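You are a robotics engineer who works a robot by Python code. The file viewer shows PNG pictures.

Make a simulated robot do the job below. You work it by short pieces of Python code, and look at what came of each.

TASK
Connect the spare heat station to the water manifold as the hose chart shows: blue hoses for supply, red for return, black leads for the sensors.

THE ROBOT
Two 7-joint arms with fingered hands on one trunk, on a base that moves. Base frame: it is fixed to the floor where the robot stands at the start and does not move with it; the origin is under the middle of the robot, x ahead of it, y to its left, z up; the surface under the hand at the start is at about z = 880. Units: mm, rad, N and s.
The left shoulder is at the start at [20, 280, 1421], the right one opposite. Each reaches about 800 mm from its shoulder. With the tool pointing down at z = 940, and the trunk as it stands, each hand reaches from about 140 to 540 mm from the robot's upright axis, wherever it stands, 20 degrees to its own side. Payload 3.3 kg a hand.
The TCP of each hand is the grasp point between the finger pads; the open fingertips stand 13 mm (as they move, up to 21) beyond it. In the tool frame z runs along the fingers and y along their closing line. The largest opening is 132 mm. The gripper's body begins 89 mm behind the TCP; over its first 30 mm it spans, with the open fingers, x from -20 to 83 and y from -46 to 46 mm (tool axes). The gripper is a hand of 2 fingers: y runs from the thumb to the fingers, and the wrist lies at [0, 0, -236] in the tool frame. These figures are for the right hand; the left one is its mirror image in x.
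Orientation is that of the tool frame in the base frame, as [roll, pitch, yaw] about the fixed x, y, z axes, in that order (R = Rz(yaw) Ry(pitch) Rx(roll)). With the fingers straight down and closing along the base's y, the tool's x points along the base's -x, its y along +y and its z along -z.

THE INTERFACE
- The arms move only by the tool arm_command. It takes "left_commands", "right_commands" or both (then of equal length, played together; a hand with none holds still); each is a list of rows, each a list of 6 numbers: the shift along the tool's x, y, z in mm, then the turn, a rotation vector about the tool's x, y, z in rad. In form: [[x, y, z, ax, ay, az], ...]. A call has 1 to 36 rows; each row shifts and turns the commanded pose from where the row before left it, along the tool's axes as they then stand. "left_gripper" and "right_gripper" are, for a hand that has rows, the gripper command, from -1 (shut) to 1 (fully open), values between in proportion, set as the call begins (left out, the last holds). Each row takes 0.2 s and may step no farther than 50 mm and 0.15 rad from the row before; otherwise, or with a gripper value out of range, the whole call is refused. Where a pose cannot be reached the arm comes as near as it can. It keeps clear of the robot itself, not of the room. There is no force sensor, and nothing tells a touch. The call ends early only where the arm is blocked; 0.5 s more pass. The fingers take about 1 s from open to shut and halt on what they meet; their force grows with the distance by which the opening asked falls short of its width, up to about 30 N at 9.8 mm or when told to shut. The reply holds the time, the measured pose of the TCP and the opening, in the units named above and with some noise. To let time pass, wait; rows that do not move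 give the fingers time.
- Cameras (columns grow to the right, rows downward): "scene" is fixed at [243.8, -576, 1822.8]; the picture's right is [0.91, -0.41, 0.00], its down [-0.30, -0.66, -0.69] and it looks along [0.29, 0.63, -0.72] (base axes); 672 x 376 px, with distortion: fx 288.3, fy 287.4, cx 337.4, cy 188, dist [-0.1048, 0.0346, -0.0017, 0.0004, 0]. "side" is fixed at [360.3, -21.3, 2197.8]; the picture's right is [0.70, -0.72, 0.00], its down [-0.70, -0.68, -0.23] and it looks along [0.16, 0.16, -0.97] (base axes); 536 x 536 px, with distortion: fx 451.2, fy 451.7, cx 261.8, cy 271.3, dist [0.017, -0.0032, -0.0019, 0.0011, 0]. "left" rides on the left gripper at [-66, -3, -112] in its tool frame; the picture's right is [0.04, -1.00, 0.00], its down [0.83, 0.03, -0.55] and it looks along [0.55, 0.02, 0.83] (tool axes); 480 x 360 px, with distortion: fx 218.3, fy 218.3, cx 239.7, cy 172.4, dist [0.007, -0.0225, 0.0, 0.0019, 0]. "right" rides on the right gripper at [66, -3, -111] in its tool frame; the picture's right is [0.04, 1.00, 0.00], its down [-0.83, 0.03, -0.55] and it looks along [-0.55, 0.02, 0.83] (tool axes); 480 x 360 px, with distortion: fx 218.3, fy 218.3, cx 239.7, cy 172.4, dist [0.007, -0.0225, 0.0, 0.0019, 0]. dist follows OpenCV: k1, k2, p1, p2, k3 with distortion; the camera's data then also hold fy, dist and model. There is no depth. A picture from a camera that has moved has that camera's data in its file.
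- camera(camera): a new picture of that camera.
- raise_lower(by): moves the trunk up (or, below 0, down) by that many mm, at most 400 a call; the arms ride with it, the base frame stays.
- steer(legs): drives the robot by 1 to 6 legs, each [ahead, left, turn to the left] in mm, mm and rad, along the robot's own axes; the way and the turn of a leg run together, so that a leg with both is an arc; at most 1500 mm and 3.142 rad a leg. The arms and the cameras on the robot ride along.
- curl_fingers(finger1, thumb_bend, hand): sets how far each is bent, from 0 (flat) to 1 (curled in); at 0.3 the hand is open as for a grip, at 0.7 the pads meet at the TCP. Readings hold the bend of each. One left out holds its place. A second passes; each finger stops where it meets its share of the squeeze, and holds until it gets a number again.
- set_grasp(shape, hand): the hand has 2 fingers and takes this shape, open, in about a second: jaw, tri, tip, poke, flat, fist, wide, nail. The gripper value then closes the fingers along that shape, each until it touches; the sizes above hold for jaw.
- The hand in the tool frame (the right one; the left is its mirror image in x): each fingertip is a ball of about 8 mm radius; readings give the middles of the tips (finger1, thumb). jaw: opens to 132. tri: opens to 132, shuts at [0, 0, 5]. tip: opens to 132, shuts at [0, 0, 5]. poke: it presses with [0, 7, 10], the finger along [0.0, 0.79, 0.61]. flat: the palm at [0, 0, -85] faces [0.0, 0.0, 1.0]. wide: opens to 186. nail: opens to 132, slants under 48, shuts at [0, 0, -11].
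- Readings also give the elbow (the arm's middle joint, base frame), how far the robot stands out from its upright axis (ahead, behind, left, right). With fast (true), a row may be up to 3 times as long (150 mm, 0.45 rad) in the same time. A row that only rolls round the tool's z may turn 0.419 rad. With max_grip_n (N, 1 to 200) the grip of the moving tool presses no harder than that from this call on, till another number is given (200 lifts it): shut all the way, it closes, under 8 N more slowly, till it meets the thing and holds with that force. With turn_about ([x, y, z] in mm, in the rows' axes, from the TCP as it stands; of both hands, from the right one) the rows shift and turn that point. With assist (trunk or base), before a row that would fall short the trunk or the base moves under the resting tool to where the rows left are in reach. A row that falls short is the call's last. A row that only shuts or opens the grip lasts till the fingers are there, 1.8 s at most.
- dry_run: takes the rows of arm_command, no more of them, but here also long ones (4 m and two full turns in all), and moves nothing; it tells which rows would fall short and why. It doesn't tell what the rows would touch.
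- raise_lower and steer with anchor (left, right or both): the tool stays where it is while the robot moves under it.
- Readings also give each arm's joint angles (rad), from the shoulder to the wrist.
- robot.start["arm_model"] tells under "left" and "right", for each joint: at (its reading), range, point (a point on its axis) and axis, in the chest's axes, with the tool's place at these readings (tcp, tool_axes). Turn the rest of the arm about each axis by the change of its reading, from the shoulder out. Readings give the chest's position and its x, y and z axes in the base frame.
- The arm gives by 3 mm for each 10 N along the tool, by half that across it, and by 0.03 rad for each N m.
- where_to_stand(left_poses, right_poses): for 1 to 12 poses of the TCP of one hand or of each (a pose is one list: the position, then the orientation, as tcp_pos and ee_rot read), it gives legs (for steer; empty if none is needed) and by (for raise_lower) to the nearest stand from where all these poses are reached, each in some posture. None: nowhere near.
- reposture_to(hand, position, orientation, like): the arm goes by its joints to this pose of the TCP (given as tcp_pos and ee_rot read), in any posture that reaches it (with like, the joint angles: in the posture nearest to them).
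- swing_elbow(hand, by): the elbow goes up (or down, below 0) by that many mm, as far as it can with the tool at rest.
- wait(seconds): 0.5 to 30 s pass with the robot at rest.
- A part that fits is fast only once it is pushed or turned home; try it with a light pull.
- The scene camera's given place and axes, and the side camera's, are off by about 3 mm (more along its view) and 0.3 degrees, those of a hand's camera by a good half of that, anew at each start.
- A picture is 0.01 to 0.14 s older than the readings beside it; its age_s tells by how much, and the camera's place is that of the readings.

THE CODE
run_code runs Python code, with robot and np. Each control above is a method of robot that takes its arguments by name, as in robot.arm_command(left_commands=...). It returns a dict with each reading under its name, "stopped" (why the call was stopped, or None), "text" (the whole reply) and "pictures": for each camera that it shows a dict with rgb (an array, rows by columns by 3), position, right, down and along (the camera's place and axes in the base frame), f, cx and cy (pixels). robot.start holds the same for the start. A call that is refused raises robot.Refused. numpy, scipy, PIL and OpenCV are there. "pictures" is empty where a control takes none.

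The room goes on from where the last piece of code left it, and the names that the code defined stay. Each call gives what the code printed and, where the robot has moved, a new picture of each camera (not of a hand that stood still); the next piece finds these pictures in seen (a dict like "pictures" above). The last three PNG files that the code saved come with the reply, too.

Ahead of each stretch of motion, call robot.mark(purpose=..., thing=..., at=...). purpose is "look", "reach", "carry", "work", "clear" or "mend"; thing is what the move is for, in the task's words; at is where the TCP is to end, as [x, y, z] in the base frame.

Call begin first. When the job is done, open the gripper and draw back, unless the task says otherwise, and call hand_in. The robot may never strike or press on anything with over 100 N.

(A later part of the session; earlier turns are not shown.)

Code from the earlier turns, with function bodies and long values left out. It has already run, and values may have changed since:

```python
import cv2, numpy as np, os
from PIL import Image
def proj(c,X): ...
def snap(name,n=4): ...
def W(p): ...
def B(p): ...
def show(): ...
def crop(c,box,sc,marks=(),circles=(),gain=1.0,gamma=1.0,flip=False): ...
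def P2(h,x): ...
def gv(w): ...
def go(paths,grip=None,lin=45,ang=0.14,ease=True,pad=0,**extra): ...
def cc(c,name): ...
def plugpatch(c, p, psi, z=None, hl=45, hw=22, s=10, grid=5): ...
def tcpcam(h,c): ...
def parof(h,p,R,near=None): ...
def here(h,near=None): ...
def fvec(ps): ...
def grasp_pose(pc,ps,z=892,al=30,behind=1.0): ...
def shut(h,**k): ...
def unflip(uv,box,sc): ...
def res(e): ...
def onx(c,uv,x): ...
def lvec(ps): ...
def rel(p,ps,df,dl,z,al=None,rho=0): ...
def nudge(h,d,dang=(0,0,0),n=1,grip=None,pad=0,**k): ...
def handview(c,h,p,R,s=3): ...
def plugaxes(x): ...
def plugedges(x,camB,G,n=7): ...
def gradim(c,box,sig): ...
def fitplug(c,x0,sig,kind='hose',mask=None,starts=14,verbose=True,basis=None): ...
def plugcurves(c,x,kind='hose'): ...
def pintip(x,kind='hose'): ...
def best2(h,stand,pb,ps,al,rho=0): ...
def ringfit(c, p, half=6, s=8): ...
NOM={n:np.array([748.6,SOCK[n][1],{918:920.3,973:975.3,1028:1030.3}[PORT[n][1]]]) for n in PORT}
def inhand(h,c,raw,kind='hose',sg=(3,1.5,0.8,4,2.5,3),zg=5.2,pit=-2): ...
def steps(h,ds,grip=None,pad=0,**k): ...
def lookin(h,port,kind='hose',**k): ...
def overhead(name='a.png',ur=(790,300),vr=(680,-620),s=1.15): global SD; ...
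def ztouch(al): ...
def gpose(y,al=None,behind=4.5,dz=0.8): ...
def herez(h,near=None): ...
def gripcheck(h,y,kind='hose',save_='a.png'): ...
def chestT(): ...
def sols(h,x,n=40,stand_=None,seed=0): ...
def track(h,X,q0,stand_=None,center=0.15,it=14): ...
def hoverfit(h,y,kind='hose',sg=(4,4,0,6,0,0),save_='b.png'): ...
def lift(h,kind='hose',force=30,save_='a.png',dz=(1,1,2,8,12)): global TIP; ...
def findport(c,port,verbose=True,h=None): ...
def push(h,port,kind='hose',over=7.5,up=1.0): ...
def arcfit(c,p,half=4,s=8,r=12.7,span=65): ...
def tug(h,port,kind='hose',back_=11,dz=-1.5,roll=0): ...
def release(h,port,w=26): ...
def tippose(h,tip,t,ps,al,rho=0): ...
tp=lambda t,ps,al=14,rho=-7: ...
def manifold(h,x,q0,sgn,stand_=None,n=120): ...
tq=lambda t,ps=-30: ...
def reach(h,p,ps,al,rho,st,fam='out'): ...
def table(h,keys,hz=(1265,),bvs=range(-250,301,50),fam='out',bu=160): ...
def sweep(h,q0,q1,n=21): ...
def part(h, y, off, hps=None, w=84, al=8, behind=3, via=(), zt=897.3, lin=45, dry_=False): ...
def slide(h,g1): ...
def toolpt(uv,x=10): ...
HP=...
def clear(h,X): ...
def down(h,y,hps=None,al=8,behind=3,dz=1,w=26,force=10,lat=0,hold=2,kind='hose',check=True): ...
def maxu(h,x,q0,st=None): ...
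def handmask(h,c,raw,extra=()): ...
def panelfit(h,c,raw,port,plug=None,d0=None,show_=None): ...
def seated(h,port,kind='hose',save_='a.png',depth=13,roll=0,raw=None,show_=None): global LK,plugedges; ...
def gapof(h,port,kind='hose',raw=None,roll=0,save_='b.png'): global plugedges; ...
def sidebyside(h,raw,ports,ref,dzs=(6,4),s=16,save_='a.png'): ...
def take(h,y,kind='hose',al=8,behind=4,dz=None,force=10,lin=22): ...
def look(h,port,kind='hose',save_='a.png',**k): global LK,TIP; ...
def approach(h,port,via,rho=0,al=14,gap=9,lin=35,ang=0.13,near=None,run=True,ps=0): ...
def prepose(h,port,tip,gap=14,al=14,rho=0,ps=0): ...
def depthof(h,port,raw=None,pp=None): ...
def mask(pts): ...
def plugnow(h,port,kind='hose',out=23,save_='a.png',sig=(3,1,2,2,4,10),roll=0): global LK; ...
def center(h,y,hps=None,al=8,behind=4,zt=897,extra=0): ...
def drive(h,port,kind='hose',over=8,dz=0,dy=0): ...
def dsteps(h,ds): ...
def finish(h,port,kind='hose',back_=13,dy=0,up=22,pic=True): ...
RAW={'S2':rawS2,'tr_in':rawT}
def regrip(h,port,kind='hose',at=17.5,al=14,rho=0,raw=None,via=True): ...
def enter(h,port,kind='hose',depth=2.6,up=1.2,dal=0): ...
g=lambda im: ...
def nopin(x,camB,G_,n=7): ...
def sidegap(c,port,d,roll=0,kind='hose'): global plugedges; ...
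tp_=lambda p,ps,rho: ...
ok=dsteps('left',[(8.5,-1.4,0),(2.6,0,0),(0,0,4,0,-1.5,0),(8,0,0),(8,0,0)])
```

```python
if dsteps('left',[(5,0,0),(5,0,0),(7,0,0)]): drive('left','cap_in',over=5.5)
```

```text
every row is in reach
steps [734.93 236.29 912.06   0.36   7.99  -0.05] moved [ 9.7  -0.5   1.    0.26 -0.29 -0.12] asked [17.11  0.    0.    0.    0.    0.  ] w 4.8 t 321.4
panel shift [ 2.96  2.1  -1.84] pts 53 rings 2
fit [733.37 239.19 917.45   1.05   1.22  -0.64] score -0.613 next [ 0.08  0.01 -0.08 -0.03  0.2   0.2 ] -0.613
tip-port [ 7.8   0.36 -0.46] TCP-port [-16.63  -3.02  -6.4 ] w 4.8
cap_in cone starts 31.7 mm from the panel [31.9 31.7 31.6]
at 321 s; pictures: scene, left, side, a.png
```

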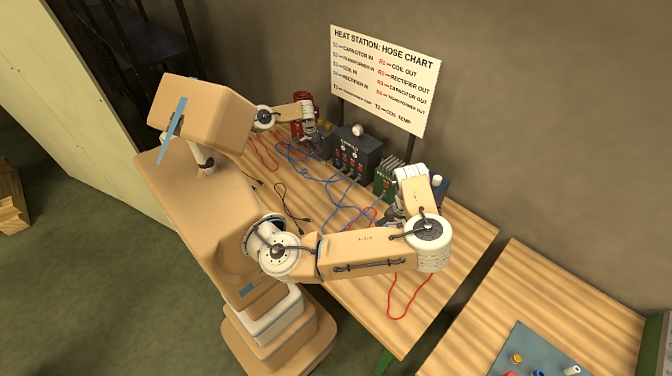

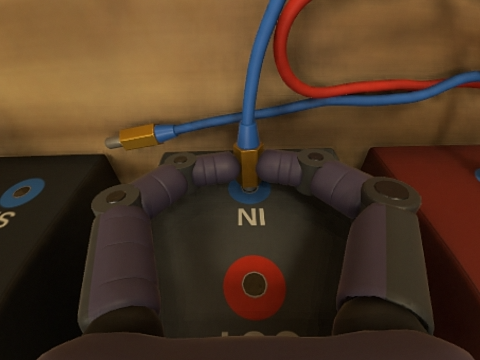

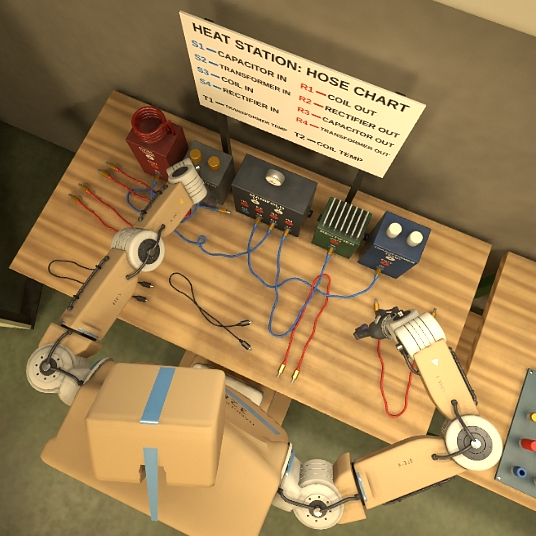

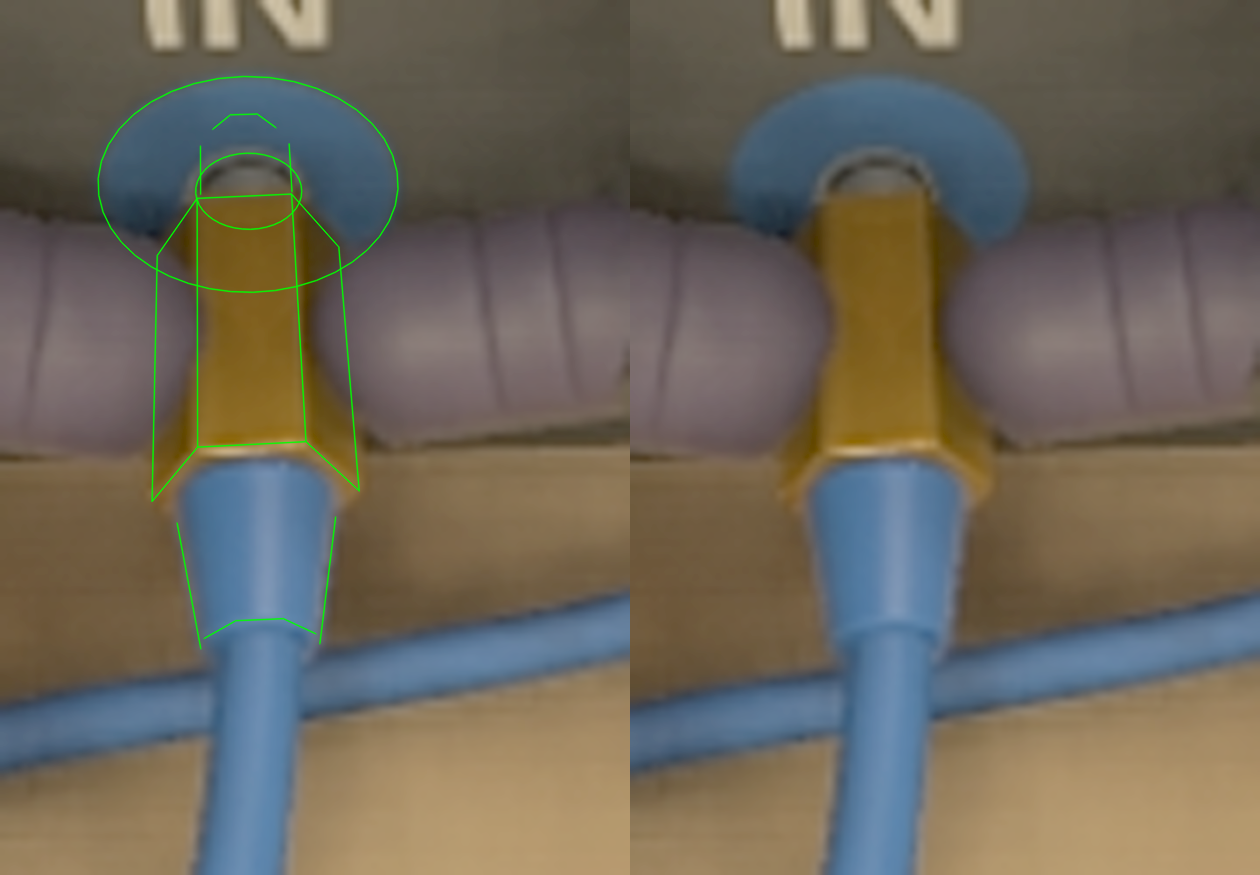

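```python
h='left';show();print('clear',clear(h,[here(h)]))
x0=here(h);pp=np.array([749.8,239.2,919.4])
g=tippose(h,pp-[23.5,0,0],[0,-0.8,-11.6],0,10,0);print(x0,g)
robot.mark(purpose='mend',thing='grip the plug in cap_in farther back to press it home',at=W(g[:3]).tolist())
steps(h,[(-3.5,0,-0.5),(-3.5,0,-0.3)],max_grip_n=5)
steps(h,[(0,0,0),(-2,0,0)],grip=gv(24))
y=plugnow(h,'cap_in',out=18,sig=(2.5,.6,.6,1.5,1.5,14));depthof(h,'cap_in',pp=LK['pp'])
```

```text
t 321.4 stand [159.43 -49.4    0.13] chest [164.8, 11.0, 1272.6]
left [732.45 236.38 912.2    0.37   7.79   0.09] w 4.8 q [ 1.52  0.01 -2.49  0.33 -0.94  0.74  0.68] tips [[-0.4, 9.8, -11.3], [0.6, -13.2, -11.6]]
right [ 571.21 -346.51 1016.4    55.29   12.09    0.31] w 26.2 q [ 1.92  0.85 -1.9   1.81 -1.23  0.2   0.01] tips [[-0.6, 21.2, -9.9], [0.5, -21.3, -11.7]]
clear -13.010707727901035
[734.93 236.29 912.06   0.36   7.99  -0.05] [728.31 238.4  907.98   0.    10.     0.  ]
steps [735.29 234.78 911.72   0.1    8.53   0.02] moved [ 0.37 -1.51 -0.34 -0.25  0.54  0.07] asked [-7.   0.  -0.8  0.   0.   0. ] w 6.4 t 322.3
steps [735.67 235.14 911.04   0.07   8.61   0.06] moved [ 0.38  0.36 -0.68 -0.03  0.08  0.04] asked [-2.  0.  0.  0.  0.  0.] w 25.6 t 324.0
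panel shift [ 2.33  2.36 -1.75] pts 61 rings 2
fit [733.05 239.52 917.63   0.32   1.67  -1.05] score -0.626 next [ 0.01 -0.01  0.01 -0.03  0.01  0.07] -0.626
tip-port [ 8.11  0.11 -0.16] TCP-port [-15.26  -4.42  -7.51] w 25.6
cap_in cone starts 30.7 mm from the panel [30.9 30.7 30.6]
at 324 s; pictures: scene, left, side, a.png
```

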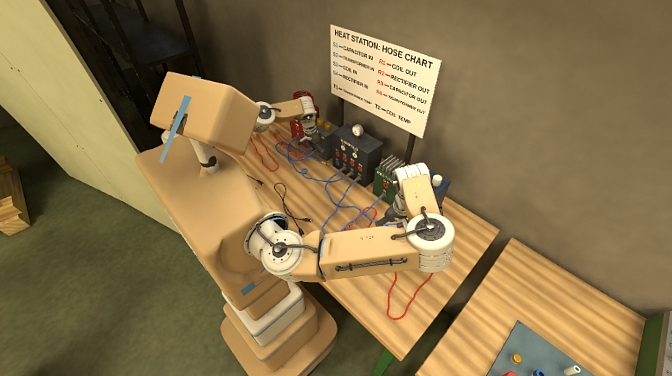

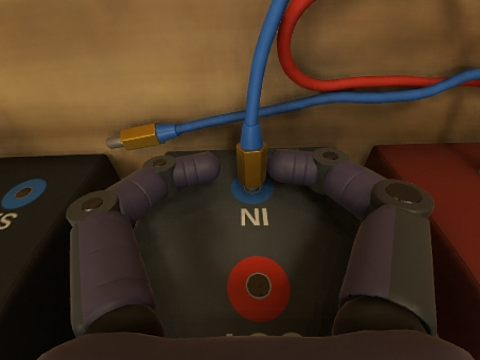

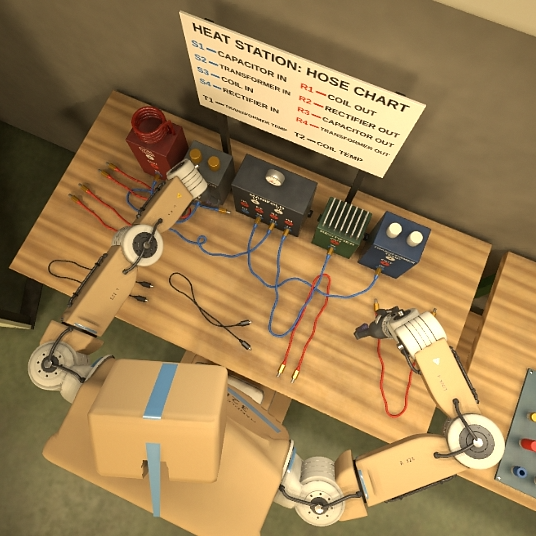

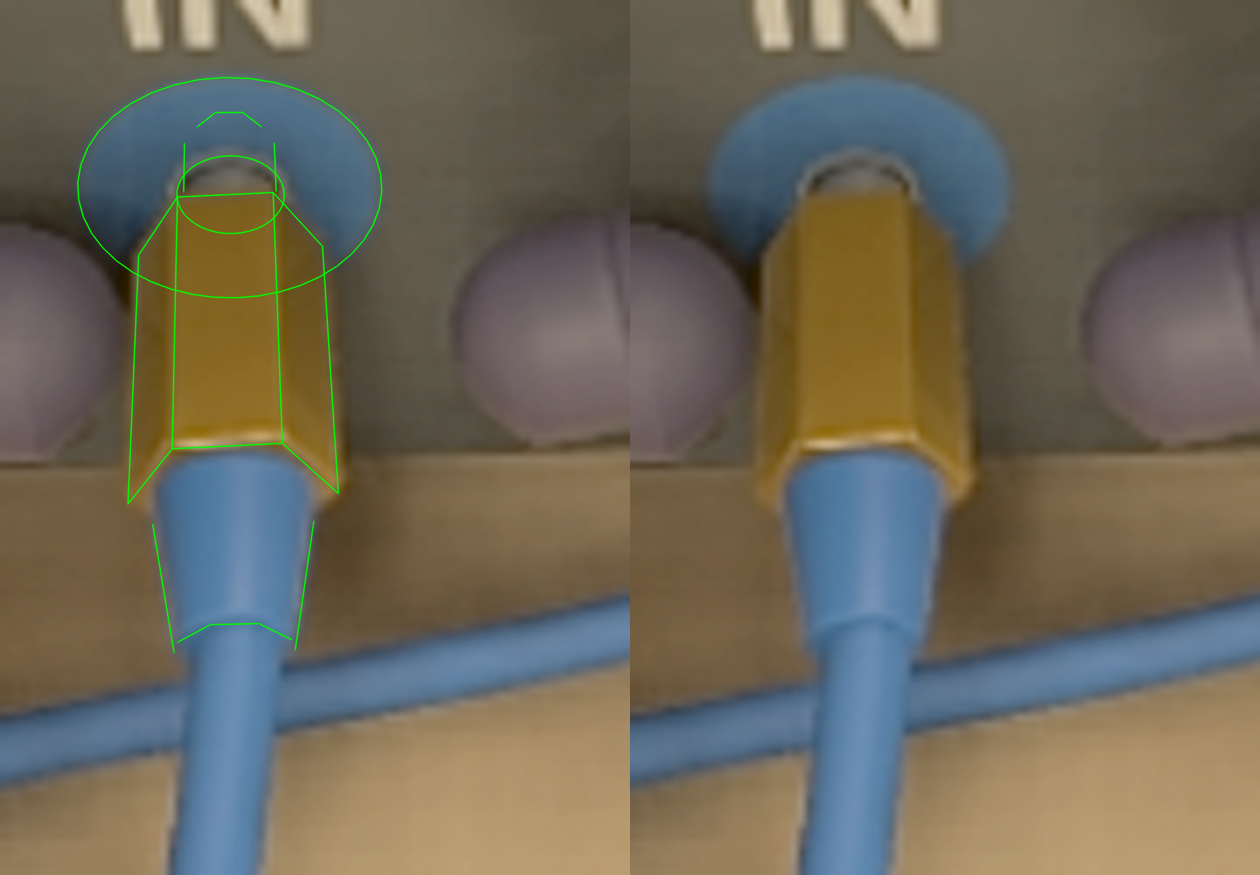

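```python
show();x=here(h);p,R=P2(h,x);P=B(p+(HP*[-1,1,1])@R.T)
o=np.argsort(-P[:,0])[:14];print(np.c_[HP[o],P[o]])
sc=cc(snap('scene',6),'scene');sd=cc(snap('side',6),'side')
u,v=proj(sc,W([735,237,1000])).astype(int);a=crop(sc,(u-50,v-50,u+50,v+50),7,gamma=0.7)
u,v=proj(sd,W([735,237,1000])).astype(int);b=crop(sd,(u-50,v-50,u+50,v+50),7,gamma=0.7)
Image.fromarray(np.hstack([a,b])).save('a.png')
```

```text
t 324.0 stand [159.53 -49.43   0.13] chest [171.0, 12.2, 1272.1]
left [734.46 232.88 912.     0.01   8.65  -0.03] w 25.6 q [ 1.53  0.04 -2.27  0.33 -1.07  0.56  0.52] tips [[0.2, 21.5, -10.2], [0.0, -21.4, -11.1]]
right [ 572.09 -347.89 1015.5    55.29   12.09    0.31] w 26.2 q [ 1.92  0.87 -1.9   1.83 -1.24  0.2   0.02] tips [[-0.6, 21.2, -9.9], [0.5, -21.3, -11.7]]
[[ -48.      0.   -150.    760.67  235.01 1066.54]
 [ -48.      0.   -190.    754.68  234.97 1106.09]
 [ -33.94   33.94 -150.    746.81  201.06 1064.4 ]
 [ -33.94  -33.94 -150.    746.73  268.94 1064.47]
 [ -11.     62.    -15.    744.38  173.13  927.46]
 [ -11.    -62.    -15.    744.23  297.13  927.58]
 [ -22.      0.    -95.    743.2   235.05 1008.26]
 [ -33.94   33.94 -190.    740.82  201.01 1103.95]
 [ -33.94  -33.94 -190.    740.74  268.89 1104.02]
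 [ -11.     69.    -47.    739.59  166.09  959.09]
 [ -11.    -69.    -47.    739.43  304.09  959.23]
 [ -11.     45.    -95.    732.38  190.04 1006.57]
 [ -11.    -45.    -95.    732.27  280.04 1006.66]
 [  11.     62.    -15.    722.62  173.11  924.16]]
at 324 s; pictures: a.png
```

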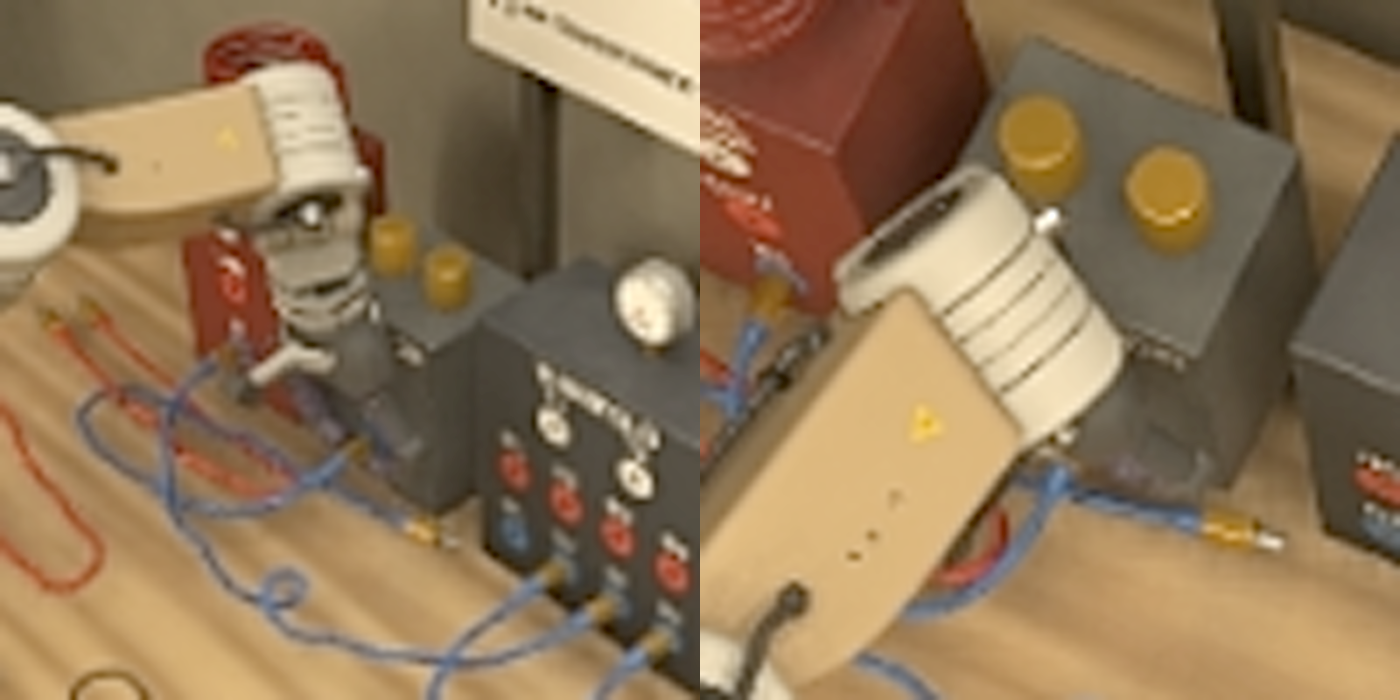

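```python
x0=here(h);pp=np.array([750.2,239.4,919.2])
g=tippose(h,pp-[24,0,0],[0,-0.8,-11.6],0,13,0);print(x0,g)
go({h:[x0,g]},lin=6)
raw=snap(h,5);c=cc(raw,h);pp=panelfit(h,c,raw,'cap_in',(NOM['cap_in']-[5,0,1],NOM['cap_in']-[45,0,1],8));p,R=tcpcam(h,raw)
e=B(p+R@np.array([0,-.8,-11.6]))-(pp-[24,0,0]);print('tips off target',e,pp);show()
Image.fromarray(crop(c,(185,110,315,215),6,[W(pp)],gamma=0.65,flip=True)).save('a.png')
```

```text
[735.67 235.14 911.04   0.07   8.61   0.06] [728.81 238.6  907.9    0.    13.     0.  ]
left 2 rows -> [725.5  238.93 907.7   -0.16  13.01  -0.26] err [-3.31  0.33 -0.2  -0.16  0.01 -0.26] w 25.6 q [ 1.48  0.32 -1.69  0.74 -1.19 -0.05  0.43]
panel shift [ 2.98  1.99 -0.96] pts 59 rings 2
tips off target [-3.24  1.59  1.09] [751.58 239.19 919.34]
t 324.8 stand [159.62 -49.47   0.13] chest [169.3, 12.9, 1273.8]
left [725.5  238.93 907.7   -0.16  13.01  -0.26] w 25.6 q [ 1.48  0.32 -1.69  0.74 -1.19 -0.05  0.43] tips [[0.2, 21.5, -10.2], [0.0, -21.4, -11.1]]
right [ 571.81 -347.47 1015.6    55.29   12.09    0.31] w 26.2 q [ 1.92  0.87 -1.9   1.83 -1.23  0.19  0.02] tips [[-0.6, 21.2, -9.9], [0.5, -21.3, -11.7]]
at 325 s; pictures: scene, left, side, a.png
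```

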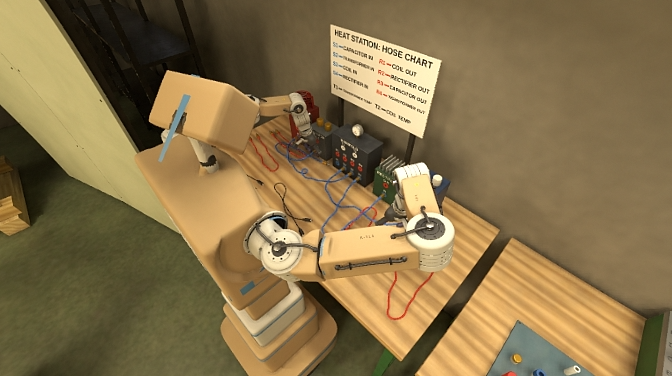

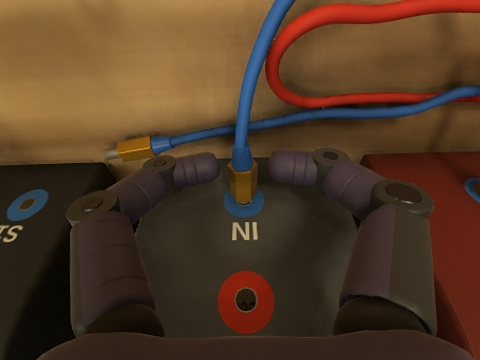

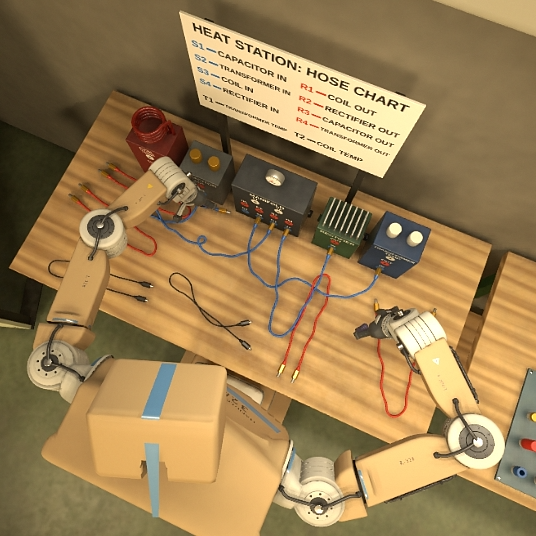

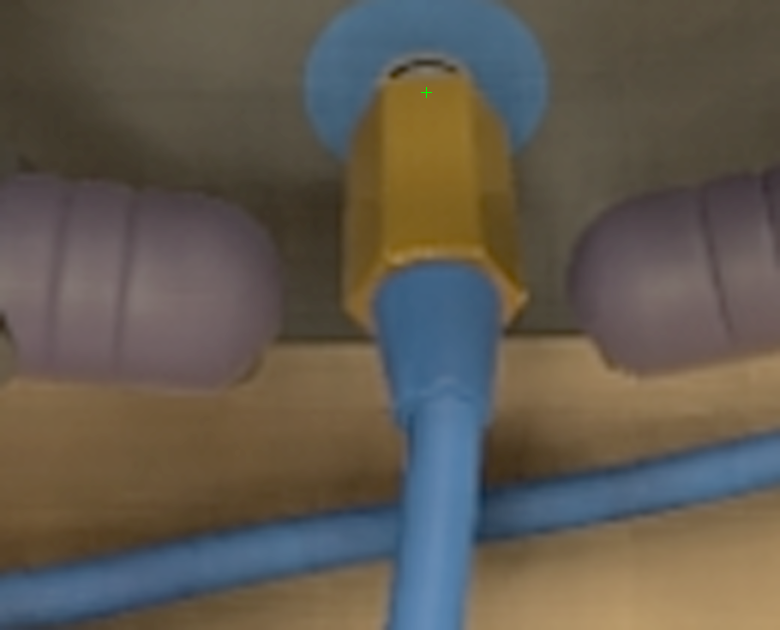

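```python
steps(h,[(4,-1,-1)]);shut(h,max_grip_n=30)
y=plugnow(h,'cap_in',out=18,sig=(2.5,.6,.6,1.5,1.5,14));depthof(h,'cap_in',pp=LK['pp'])
dsteps(h,[(7,0,0),(7,0,0)])
```

```text
steps [730.51 237.88 906.98  -0.17  12.84  -0.15] moved [ 3.58 -2.04 -2.15  0.02 -0.09  0.16] asked [ 4. -1. -1.  0.  0.  0.] w 25.6 t 325.9
shut w 7.3 [[0.3, 9.8, -11.3], [0.3, -14.3, -12.1]] t 328.0
panel shift [ 2.13  1.23 -0.41] pts 54 rings 2
fit [735.44 238.94 919.17  -0.82   0.34  -0.76] score -0.549 next [ 0.04 -0.02 -0.03 -0.01  0.01 -0.38] -0.549
tip-port [10.7   0.14 -0.57] TCP-port [-20.75  -1.52 -12.47] w 7.3
cap_in cone starts 26.9 mm from the panel [26.7 26.9 27.1]
every row is in reach
at 328 s; pictures: scene, left, side, a.png
```

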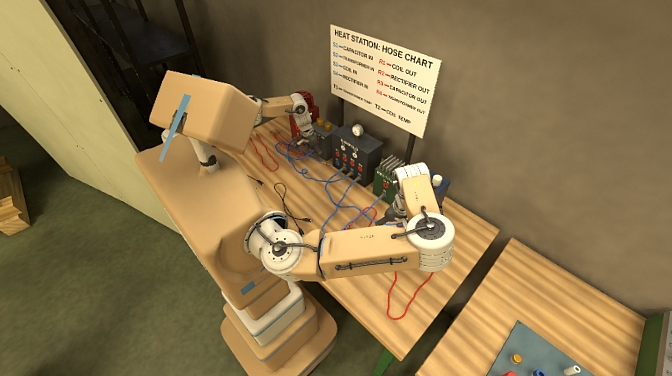

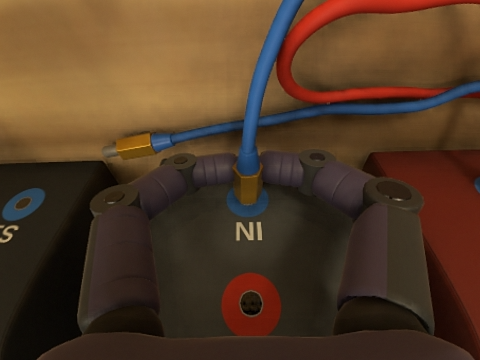

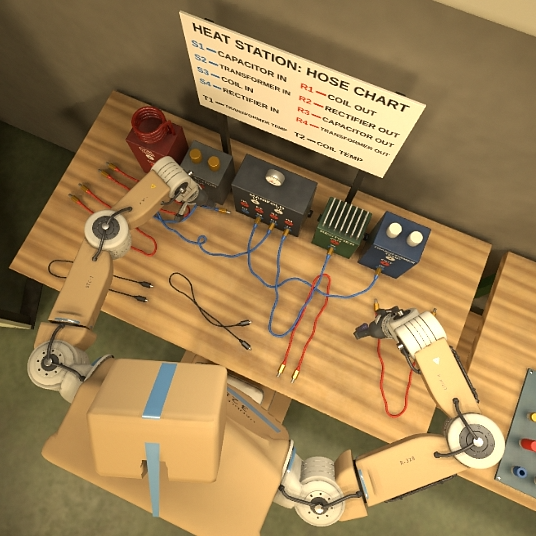

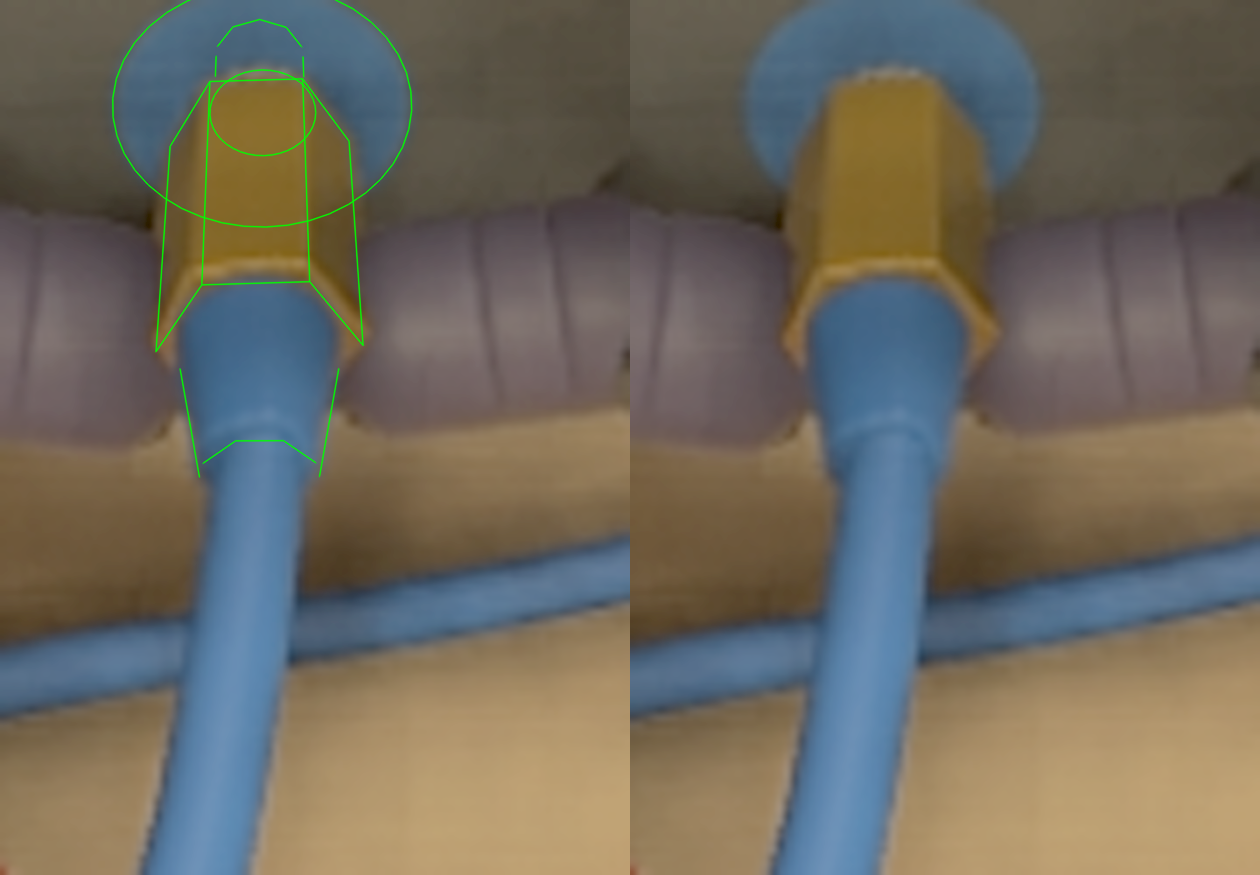

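```python
robot.mark(purpose='work',thing='push the plug into cap_in',at=W(here(h)[:3]+[4,0,0]).tolist())
steps(h,[(3,0,0.5),(3,0,0.3),(3,0,0),(2,0,0)],max_grip_n=30)
y=plugnow(h,'cap_in',out=13.5,sig=(2.5,.6,.6,1.5,1.5,14));depthof(h,'cap_in',pp=LK['pp']);show()
```

```text
steps [736.11 238.2  902.98  -0.23  12.46  -0.2 ] moved [ 6.14  1.29 -4.44 -0.16 -0.35  0.03] asked [11.   0.   0.8  0.   0.   0. ] w 3.9 t 329.3
panel shift [ 1.36  1.86 -0.65] pts 48 rings 2
fit [735.14 239.8  918.61  -1.05   0.57   0.31] score -0.528 next [-0.07 -0.01  0.08  0.03  0.    0.22] -0.528
tip-port [11.17  0.26 -0.79] TCP-port [-13.84  -0.86 -16.67] w 3.9
cap_in cone starts 25.9 mm from the panel [25.6 25.9 26.2]
t 329.3 stand [159.49 -49.53   0.13] chest [168.2, 11.8, 1274.6]
left [735.35 237.34 904.    -0.15  12.32  -0.2 ] w 3.9 q [ 1.47  0.18 -1.78  0.44 -1.16  0.09  0.32] tips [[-0.2, 7.7, -11.4], [0.1, -10.6, -12.9]]
right [ 571.24 -346.41 1016.7    55.29   12.09    0.31] w 26.2 q [ 1.92  0.86 -1.9   1.82 -1.23  0.2   0.01] tips [[-0.6, 21.2, -9.9], [0.5, -21.3, -11.7]]
at 329 s; pictures: scene, left, side, a.png
```

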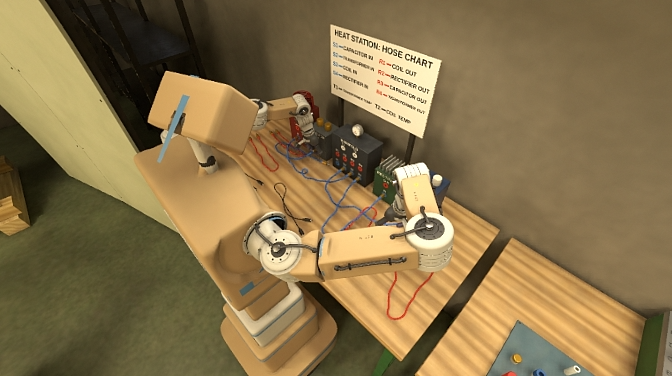

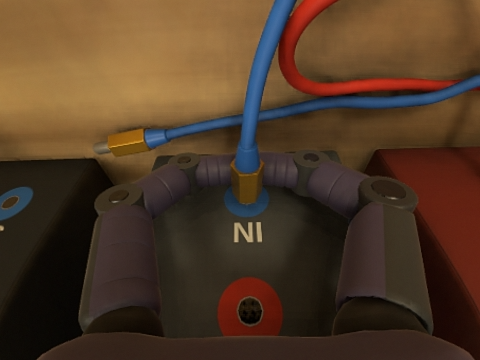

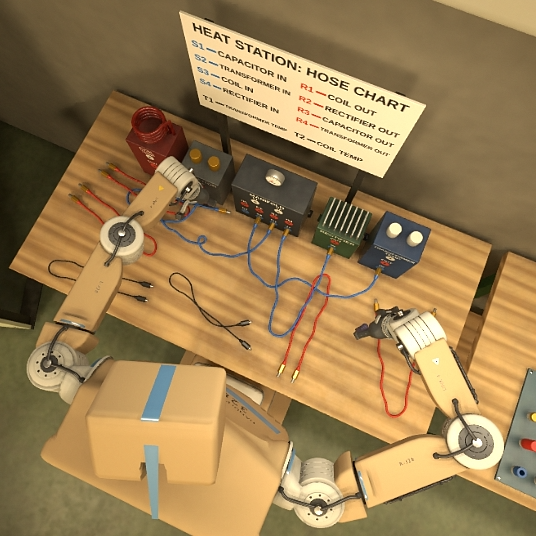

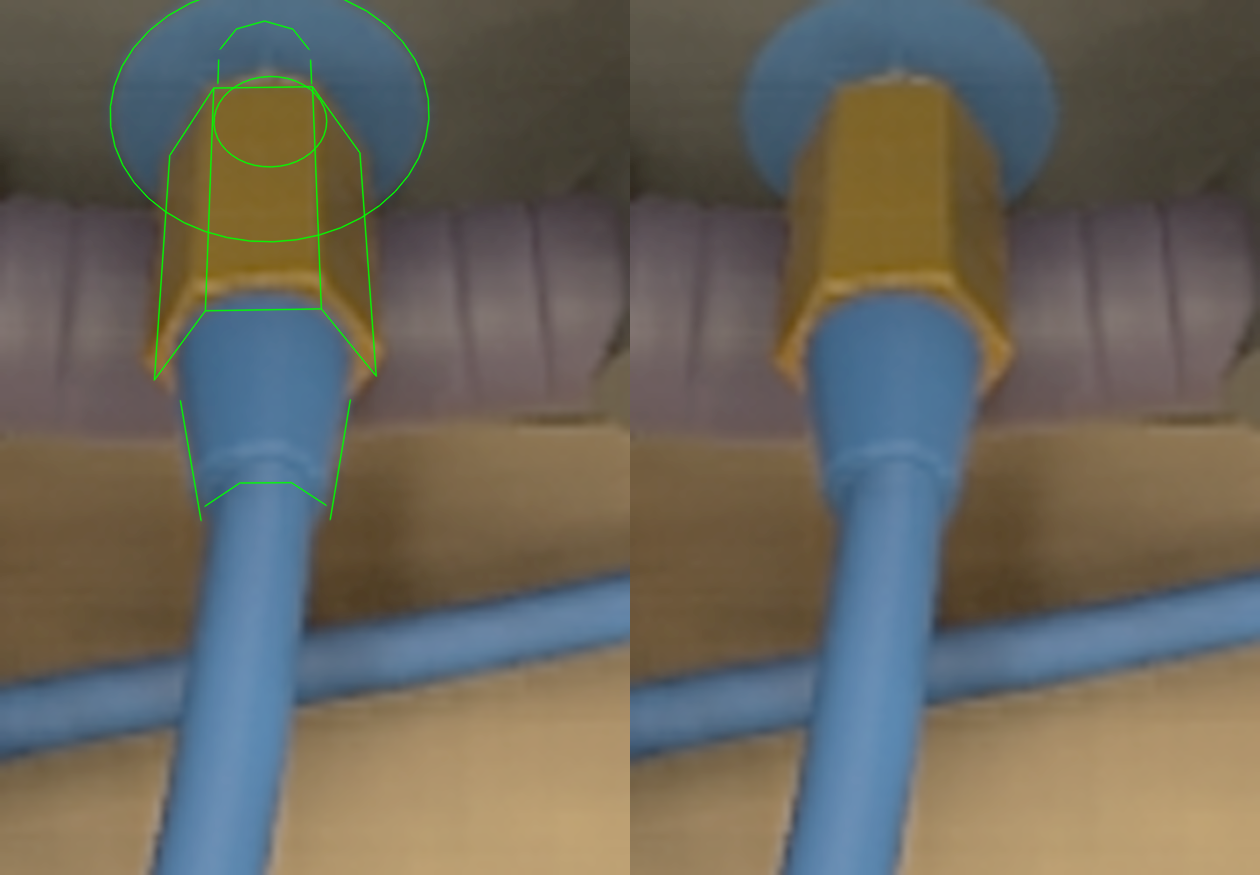

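```python
robot.mark(purpose='mend',thing='check and press the plug in cap_in fully home',at=W([732,238.3,910.5]).tolist())
steps(h,[(-2,0,0),(-2,0,0),(-2,0,0),(-2,0,2.5),(0,0,1.5)],grip=gv(24))
y=plugnow(h,'cap_in',out=13.5,sig=(2.5,.6,.6,1.5,1.5,14),save_='b.png');depthof(h,'cap_in',pp=LK['pp']);show()
sidebyside(h,LK['raw'],['cap_in'],'cap_in')
print(RAW.keys())
```

```text
steps [733.97 237.27 914.49  -0.18  12.91  -0.23] moved [-2.15 -0.93 11.51  0.05  0.46 -0.03] asked [-8.  0.  4.  0.  0.  0.] w 24.7 t 331.3
panel shift [ 2.65  2.09 -0.34] pts 68 rings 2
fit [733.88 239.69 918.84  -0.66   1.17  -0.52] score -0.596 next [ 0.04 -0.01 -0.03 -0.06  0.04  0.08] -0.596
tip-port [ 8.62  0.1  -0.59] TCP-port [-17.29  -2.03  -5.47] w 24.7
cap_in cone starts 30.4 mm from the panel [30.4 30.4 30.5]
t 331.3 stand [159.53 -49.43   0.13] chest [170.0, 12.0, 1275.2]
left [732.11 235.76 914.6   -0.16  12.95  -0.26] w 24.7 q [ 1.49  0.27 -1.7   0.63 -1.19 -0.01  0.39] tips [[0.0, 20.6, -11.3], [0.0, -20.8, -11.8]]
right [ 572.45 -345.15 1015.8    55.29   12.09    0.31] w 26.2 q [ 1.92  0.87 -1.9   1.83 -1.23  0.19  0.02] tips [[-0.6, 21.2, -9.9], [0.5, -21.3, -11.7]]
panel shift [ 2.65  2.09 -0.34] pts 68 rings 2
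dict_keys(['S2', 'tr_in', 'rect_in', 'S4'])
at 331 s; pictures: scene, left, side, b.png, a.png
```

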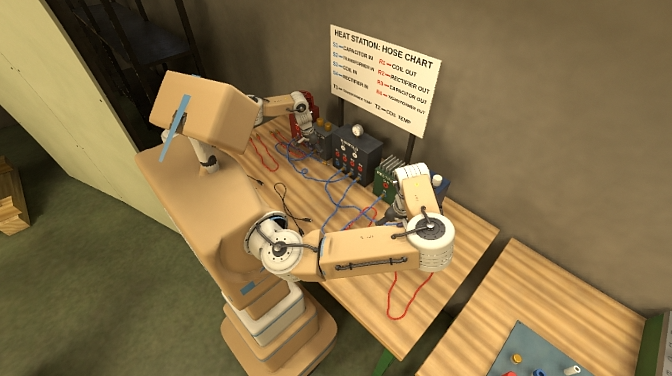

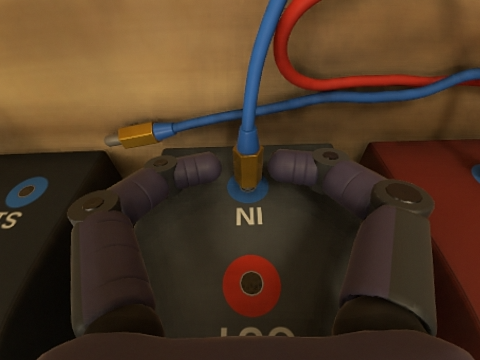

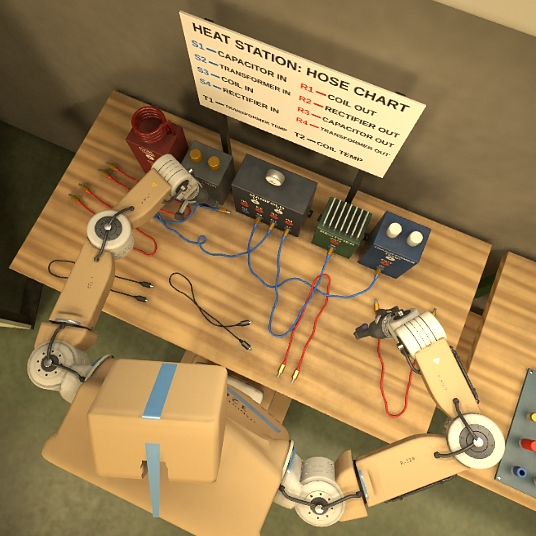

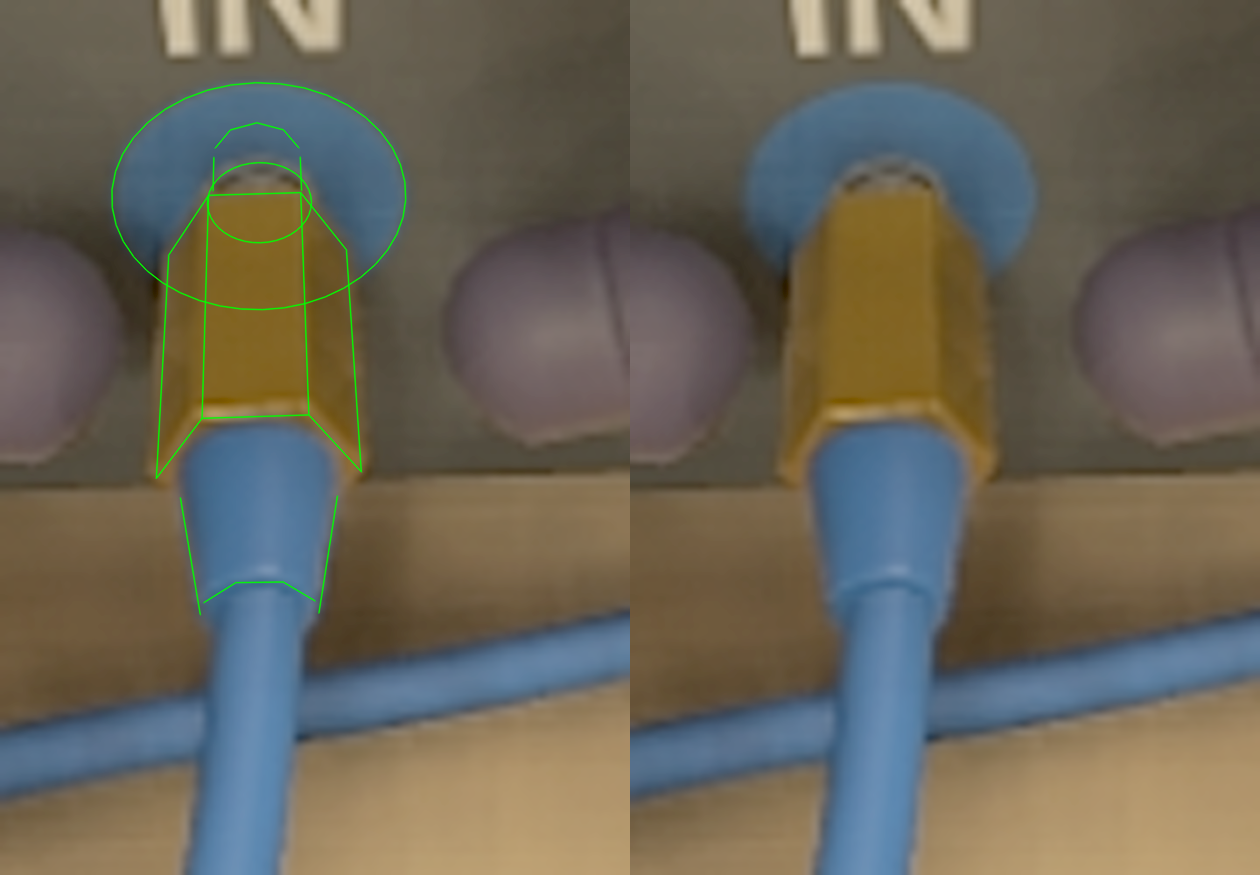

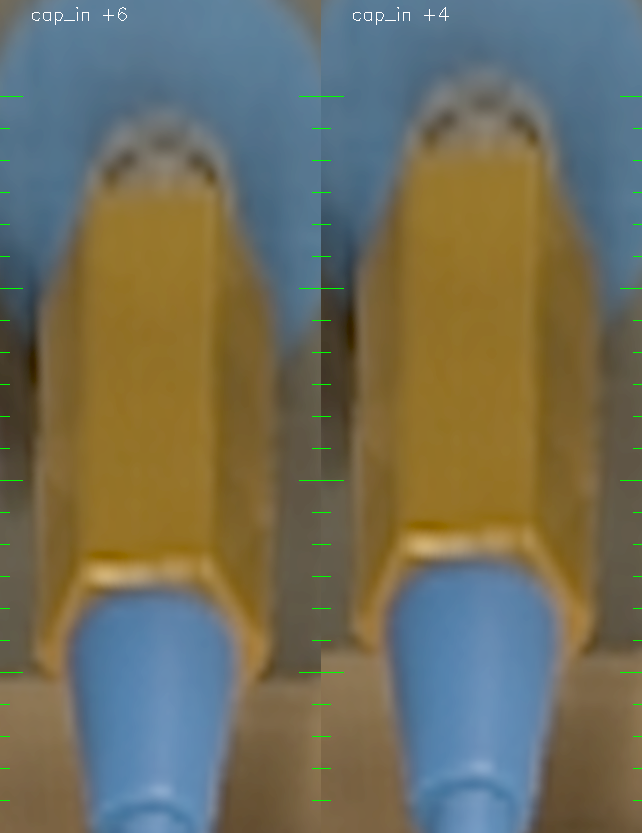

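```python
x0=here(h);g=tippose(h,[727.6,239.75,918.7],[0,-2.0,-9.0],0,18,0);print(x0,g)
robot.mark(purpose='mend',thing='press the plug in cap_in fully home',at=W(g[:3]).tolist())
go({h:[x0,g]},lin=6,ang=0.05)
def gripoff(h,port,kind='hose',out=18,at=None):
    y=plugnow(h,port,kind,out=out,sig=(2.5,.6,.6,1.5,1.5,14));p,R=tcpcam(h,LK['raw']);f=B(R[:,0])*(1 if h=='left' else -1);z=B(R[:,2]);M=np.array([f,np.cross(-z,f),-z]).T
    ax=plugaxes(y)[:,0];d=y[:3]-B(p);s=-(d@M[:,0])/(ax@M[:,0]);print('axis passes the hand at (fwd,left,up)',M.T@(d+s*ax),'%.1f from the body centre'%s);return y
y=gripoff(h,'cap_in')
```

```text
[733.97 237.27 914.49  -0.18  12.91  -0.23] [730.38 237.75 910.14   0.    18.     0.  ]
left 2 rows -> [728.92 236.93 907.1   -0.13  17.76   0.09] err [-1.46 -0.82 -3.04 -0.13 -0.24  0.09] w 24.7 q [ 1.45  0.42 -1.63  0.95 -1.13 -0.19  0.5 ]
panel shift [ 1.99  1.81 -1.18] pts 58 rings 2
fit [732.73 239.65 918.47  -1.09   2.13   0.33] score -0.599 next [ 0.04 -0.01 -0.03 -0.03  0.03 -0.02] -0.599
tip-port [8.12 0.15 0.32] TCP-port [-20.27  -0.6  -11.11] w 24.7
axis passes the hand at (fwd,left,up) [-0.    1.34 10.77] -5.7 from the body centre
at 333 s; pictures: scene, left, side, a.png
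```

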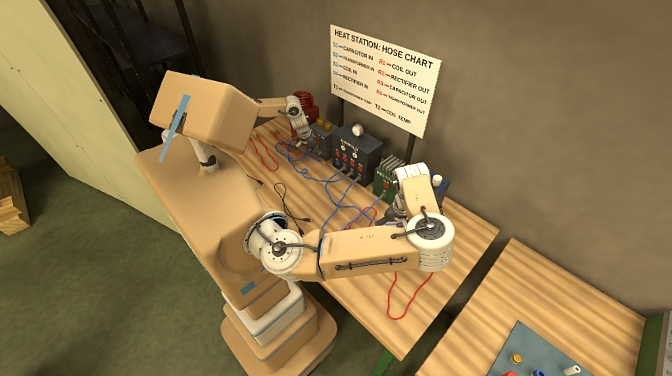

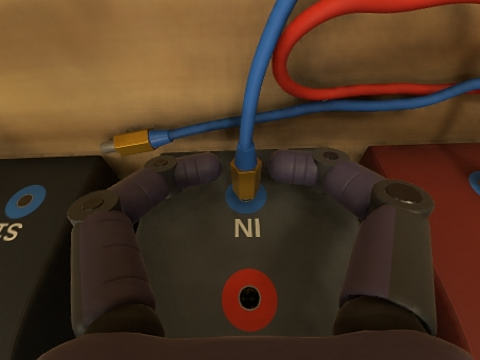

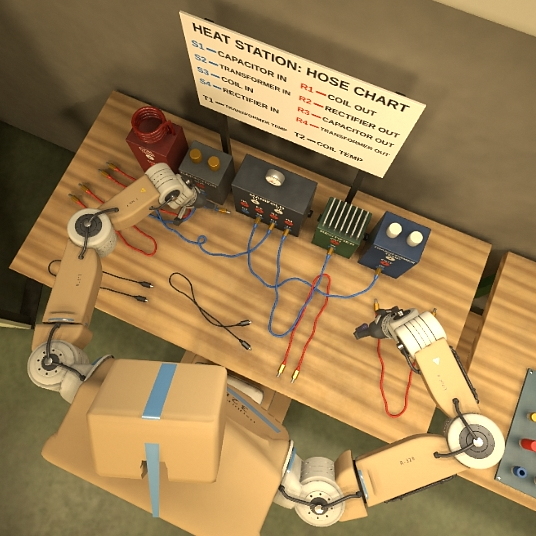

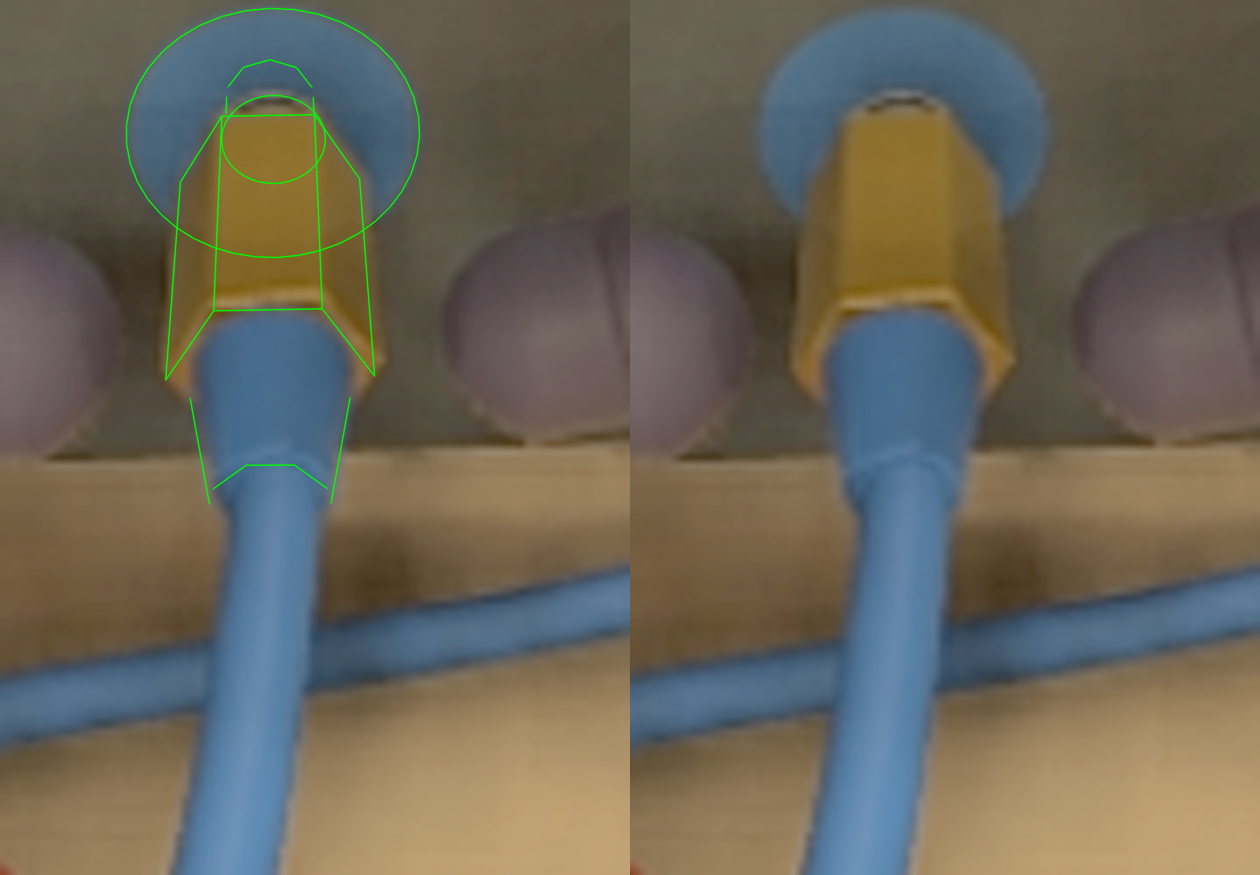

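```python
steps(h,[(0,0,2.0)]);x1=here(h);shut(h,max_grip_n=30);print('moved on closing',here(h)-x1)
y=gripoff(h,'cap_in');depthof(h,'cap_in',pp=LK['pp'])
```

```text
steps [729.27 237.39 909.82  -0.16  17.96   0.01] moved [-1.05 -1.02  1.81  0.01  0.18 -0.02] asked [0. 0. 2. 0. 0. 0.] w 24.7 t 333.2
shut w 8.4 [[0.2, 10.7, -11.6], [-0.2, -14.3, -11.6]] t 335.1
moved on closing [ 0.4   0.17  0.21 -0.01 -0.05  0.03]
panel shift [ 1.62  1.88 -0.95] pts 54 rings 2
fit [734.08 239.63 918.41  -0.88   0.18 -14.16] score -0.597 next [-0.04  0.11 -0.02  0.33 -0.06  0.7 ] -0.597
tip-port [ 9.86  0.15 -0.86] TCP-port [-20.55  -1.52  -9.33] w 8.4
axis passes the hand at (fwd,left,up) [-0.    2.18  8.79] -7.1 from the body centre
cap_in cone starts 29.4 mm from the panel [29.2 29.3 29.8]
at 335 s; pictures: scene, left, side, a.png
```

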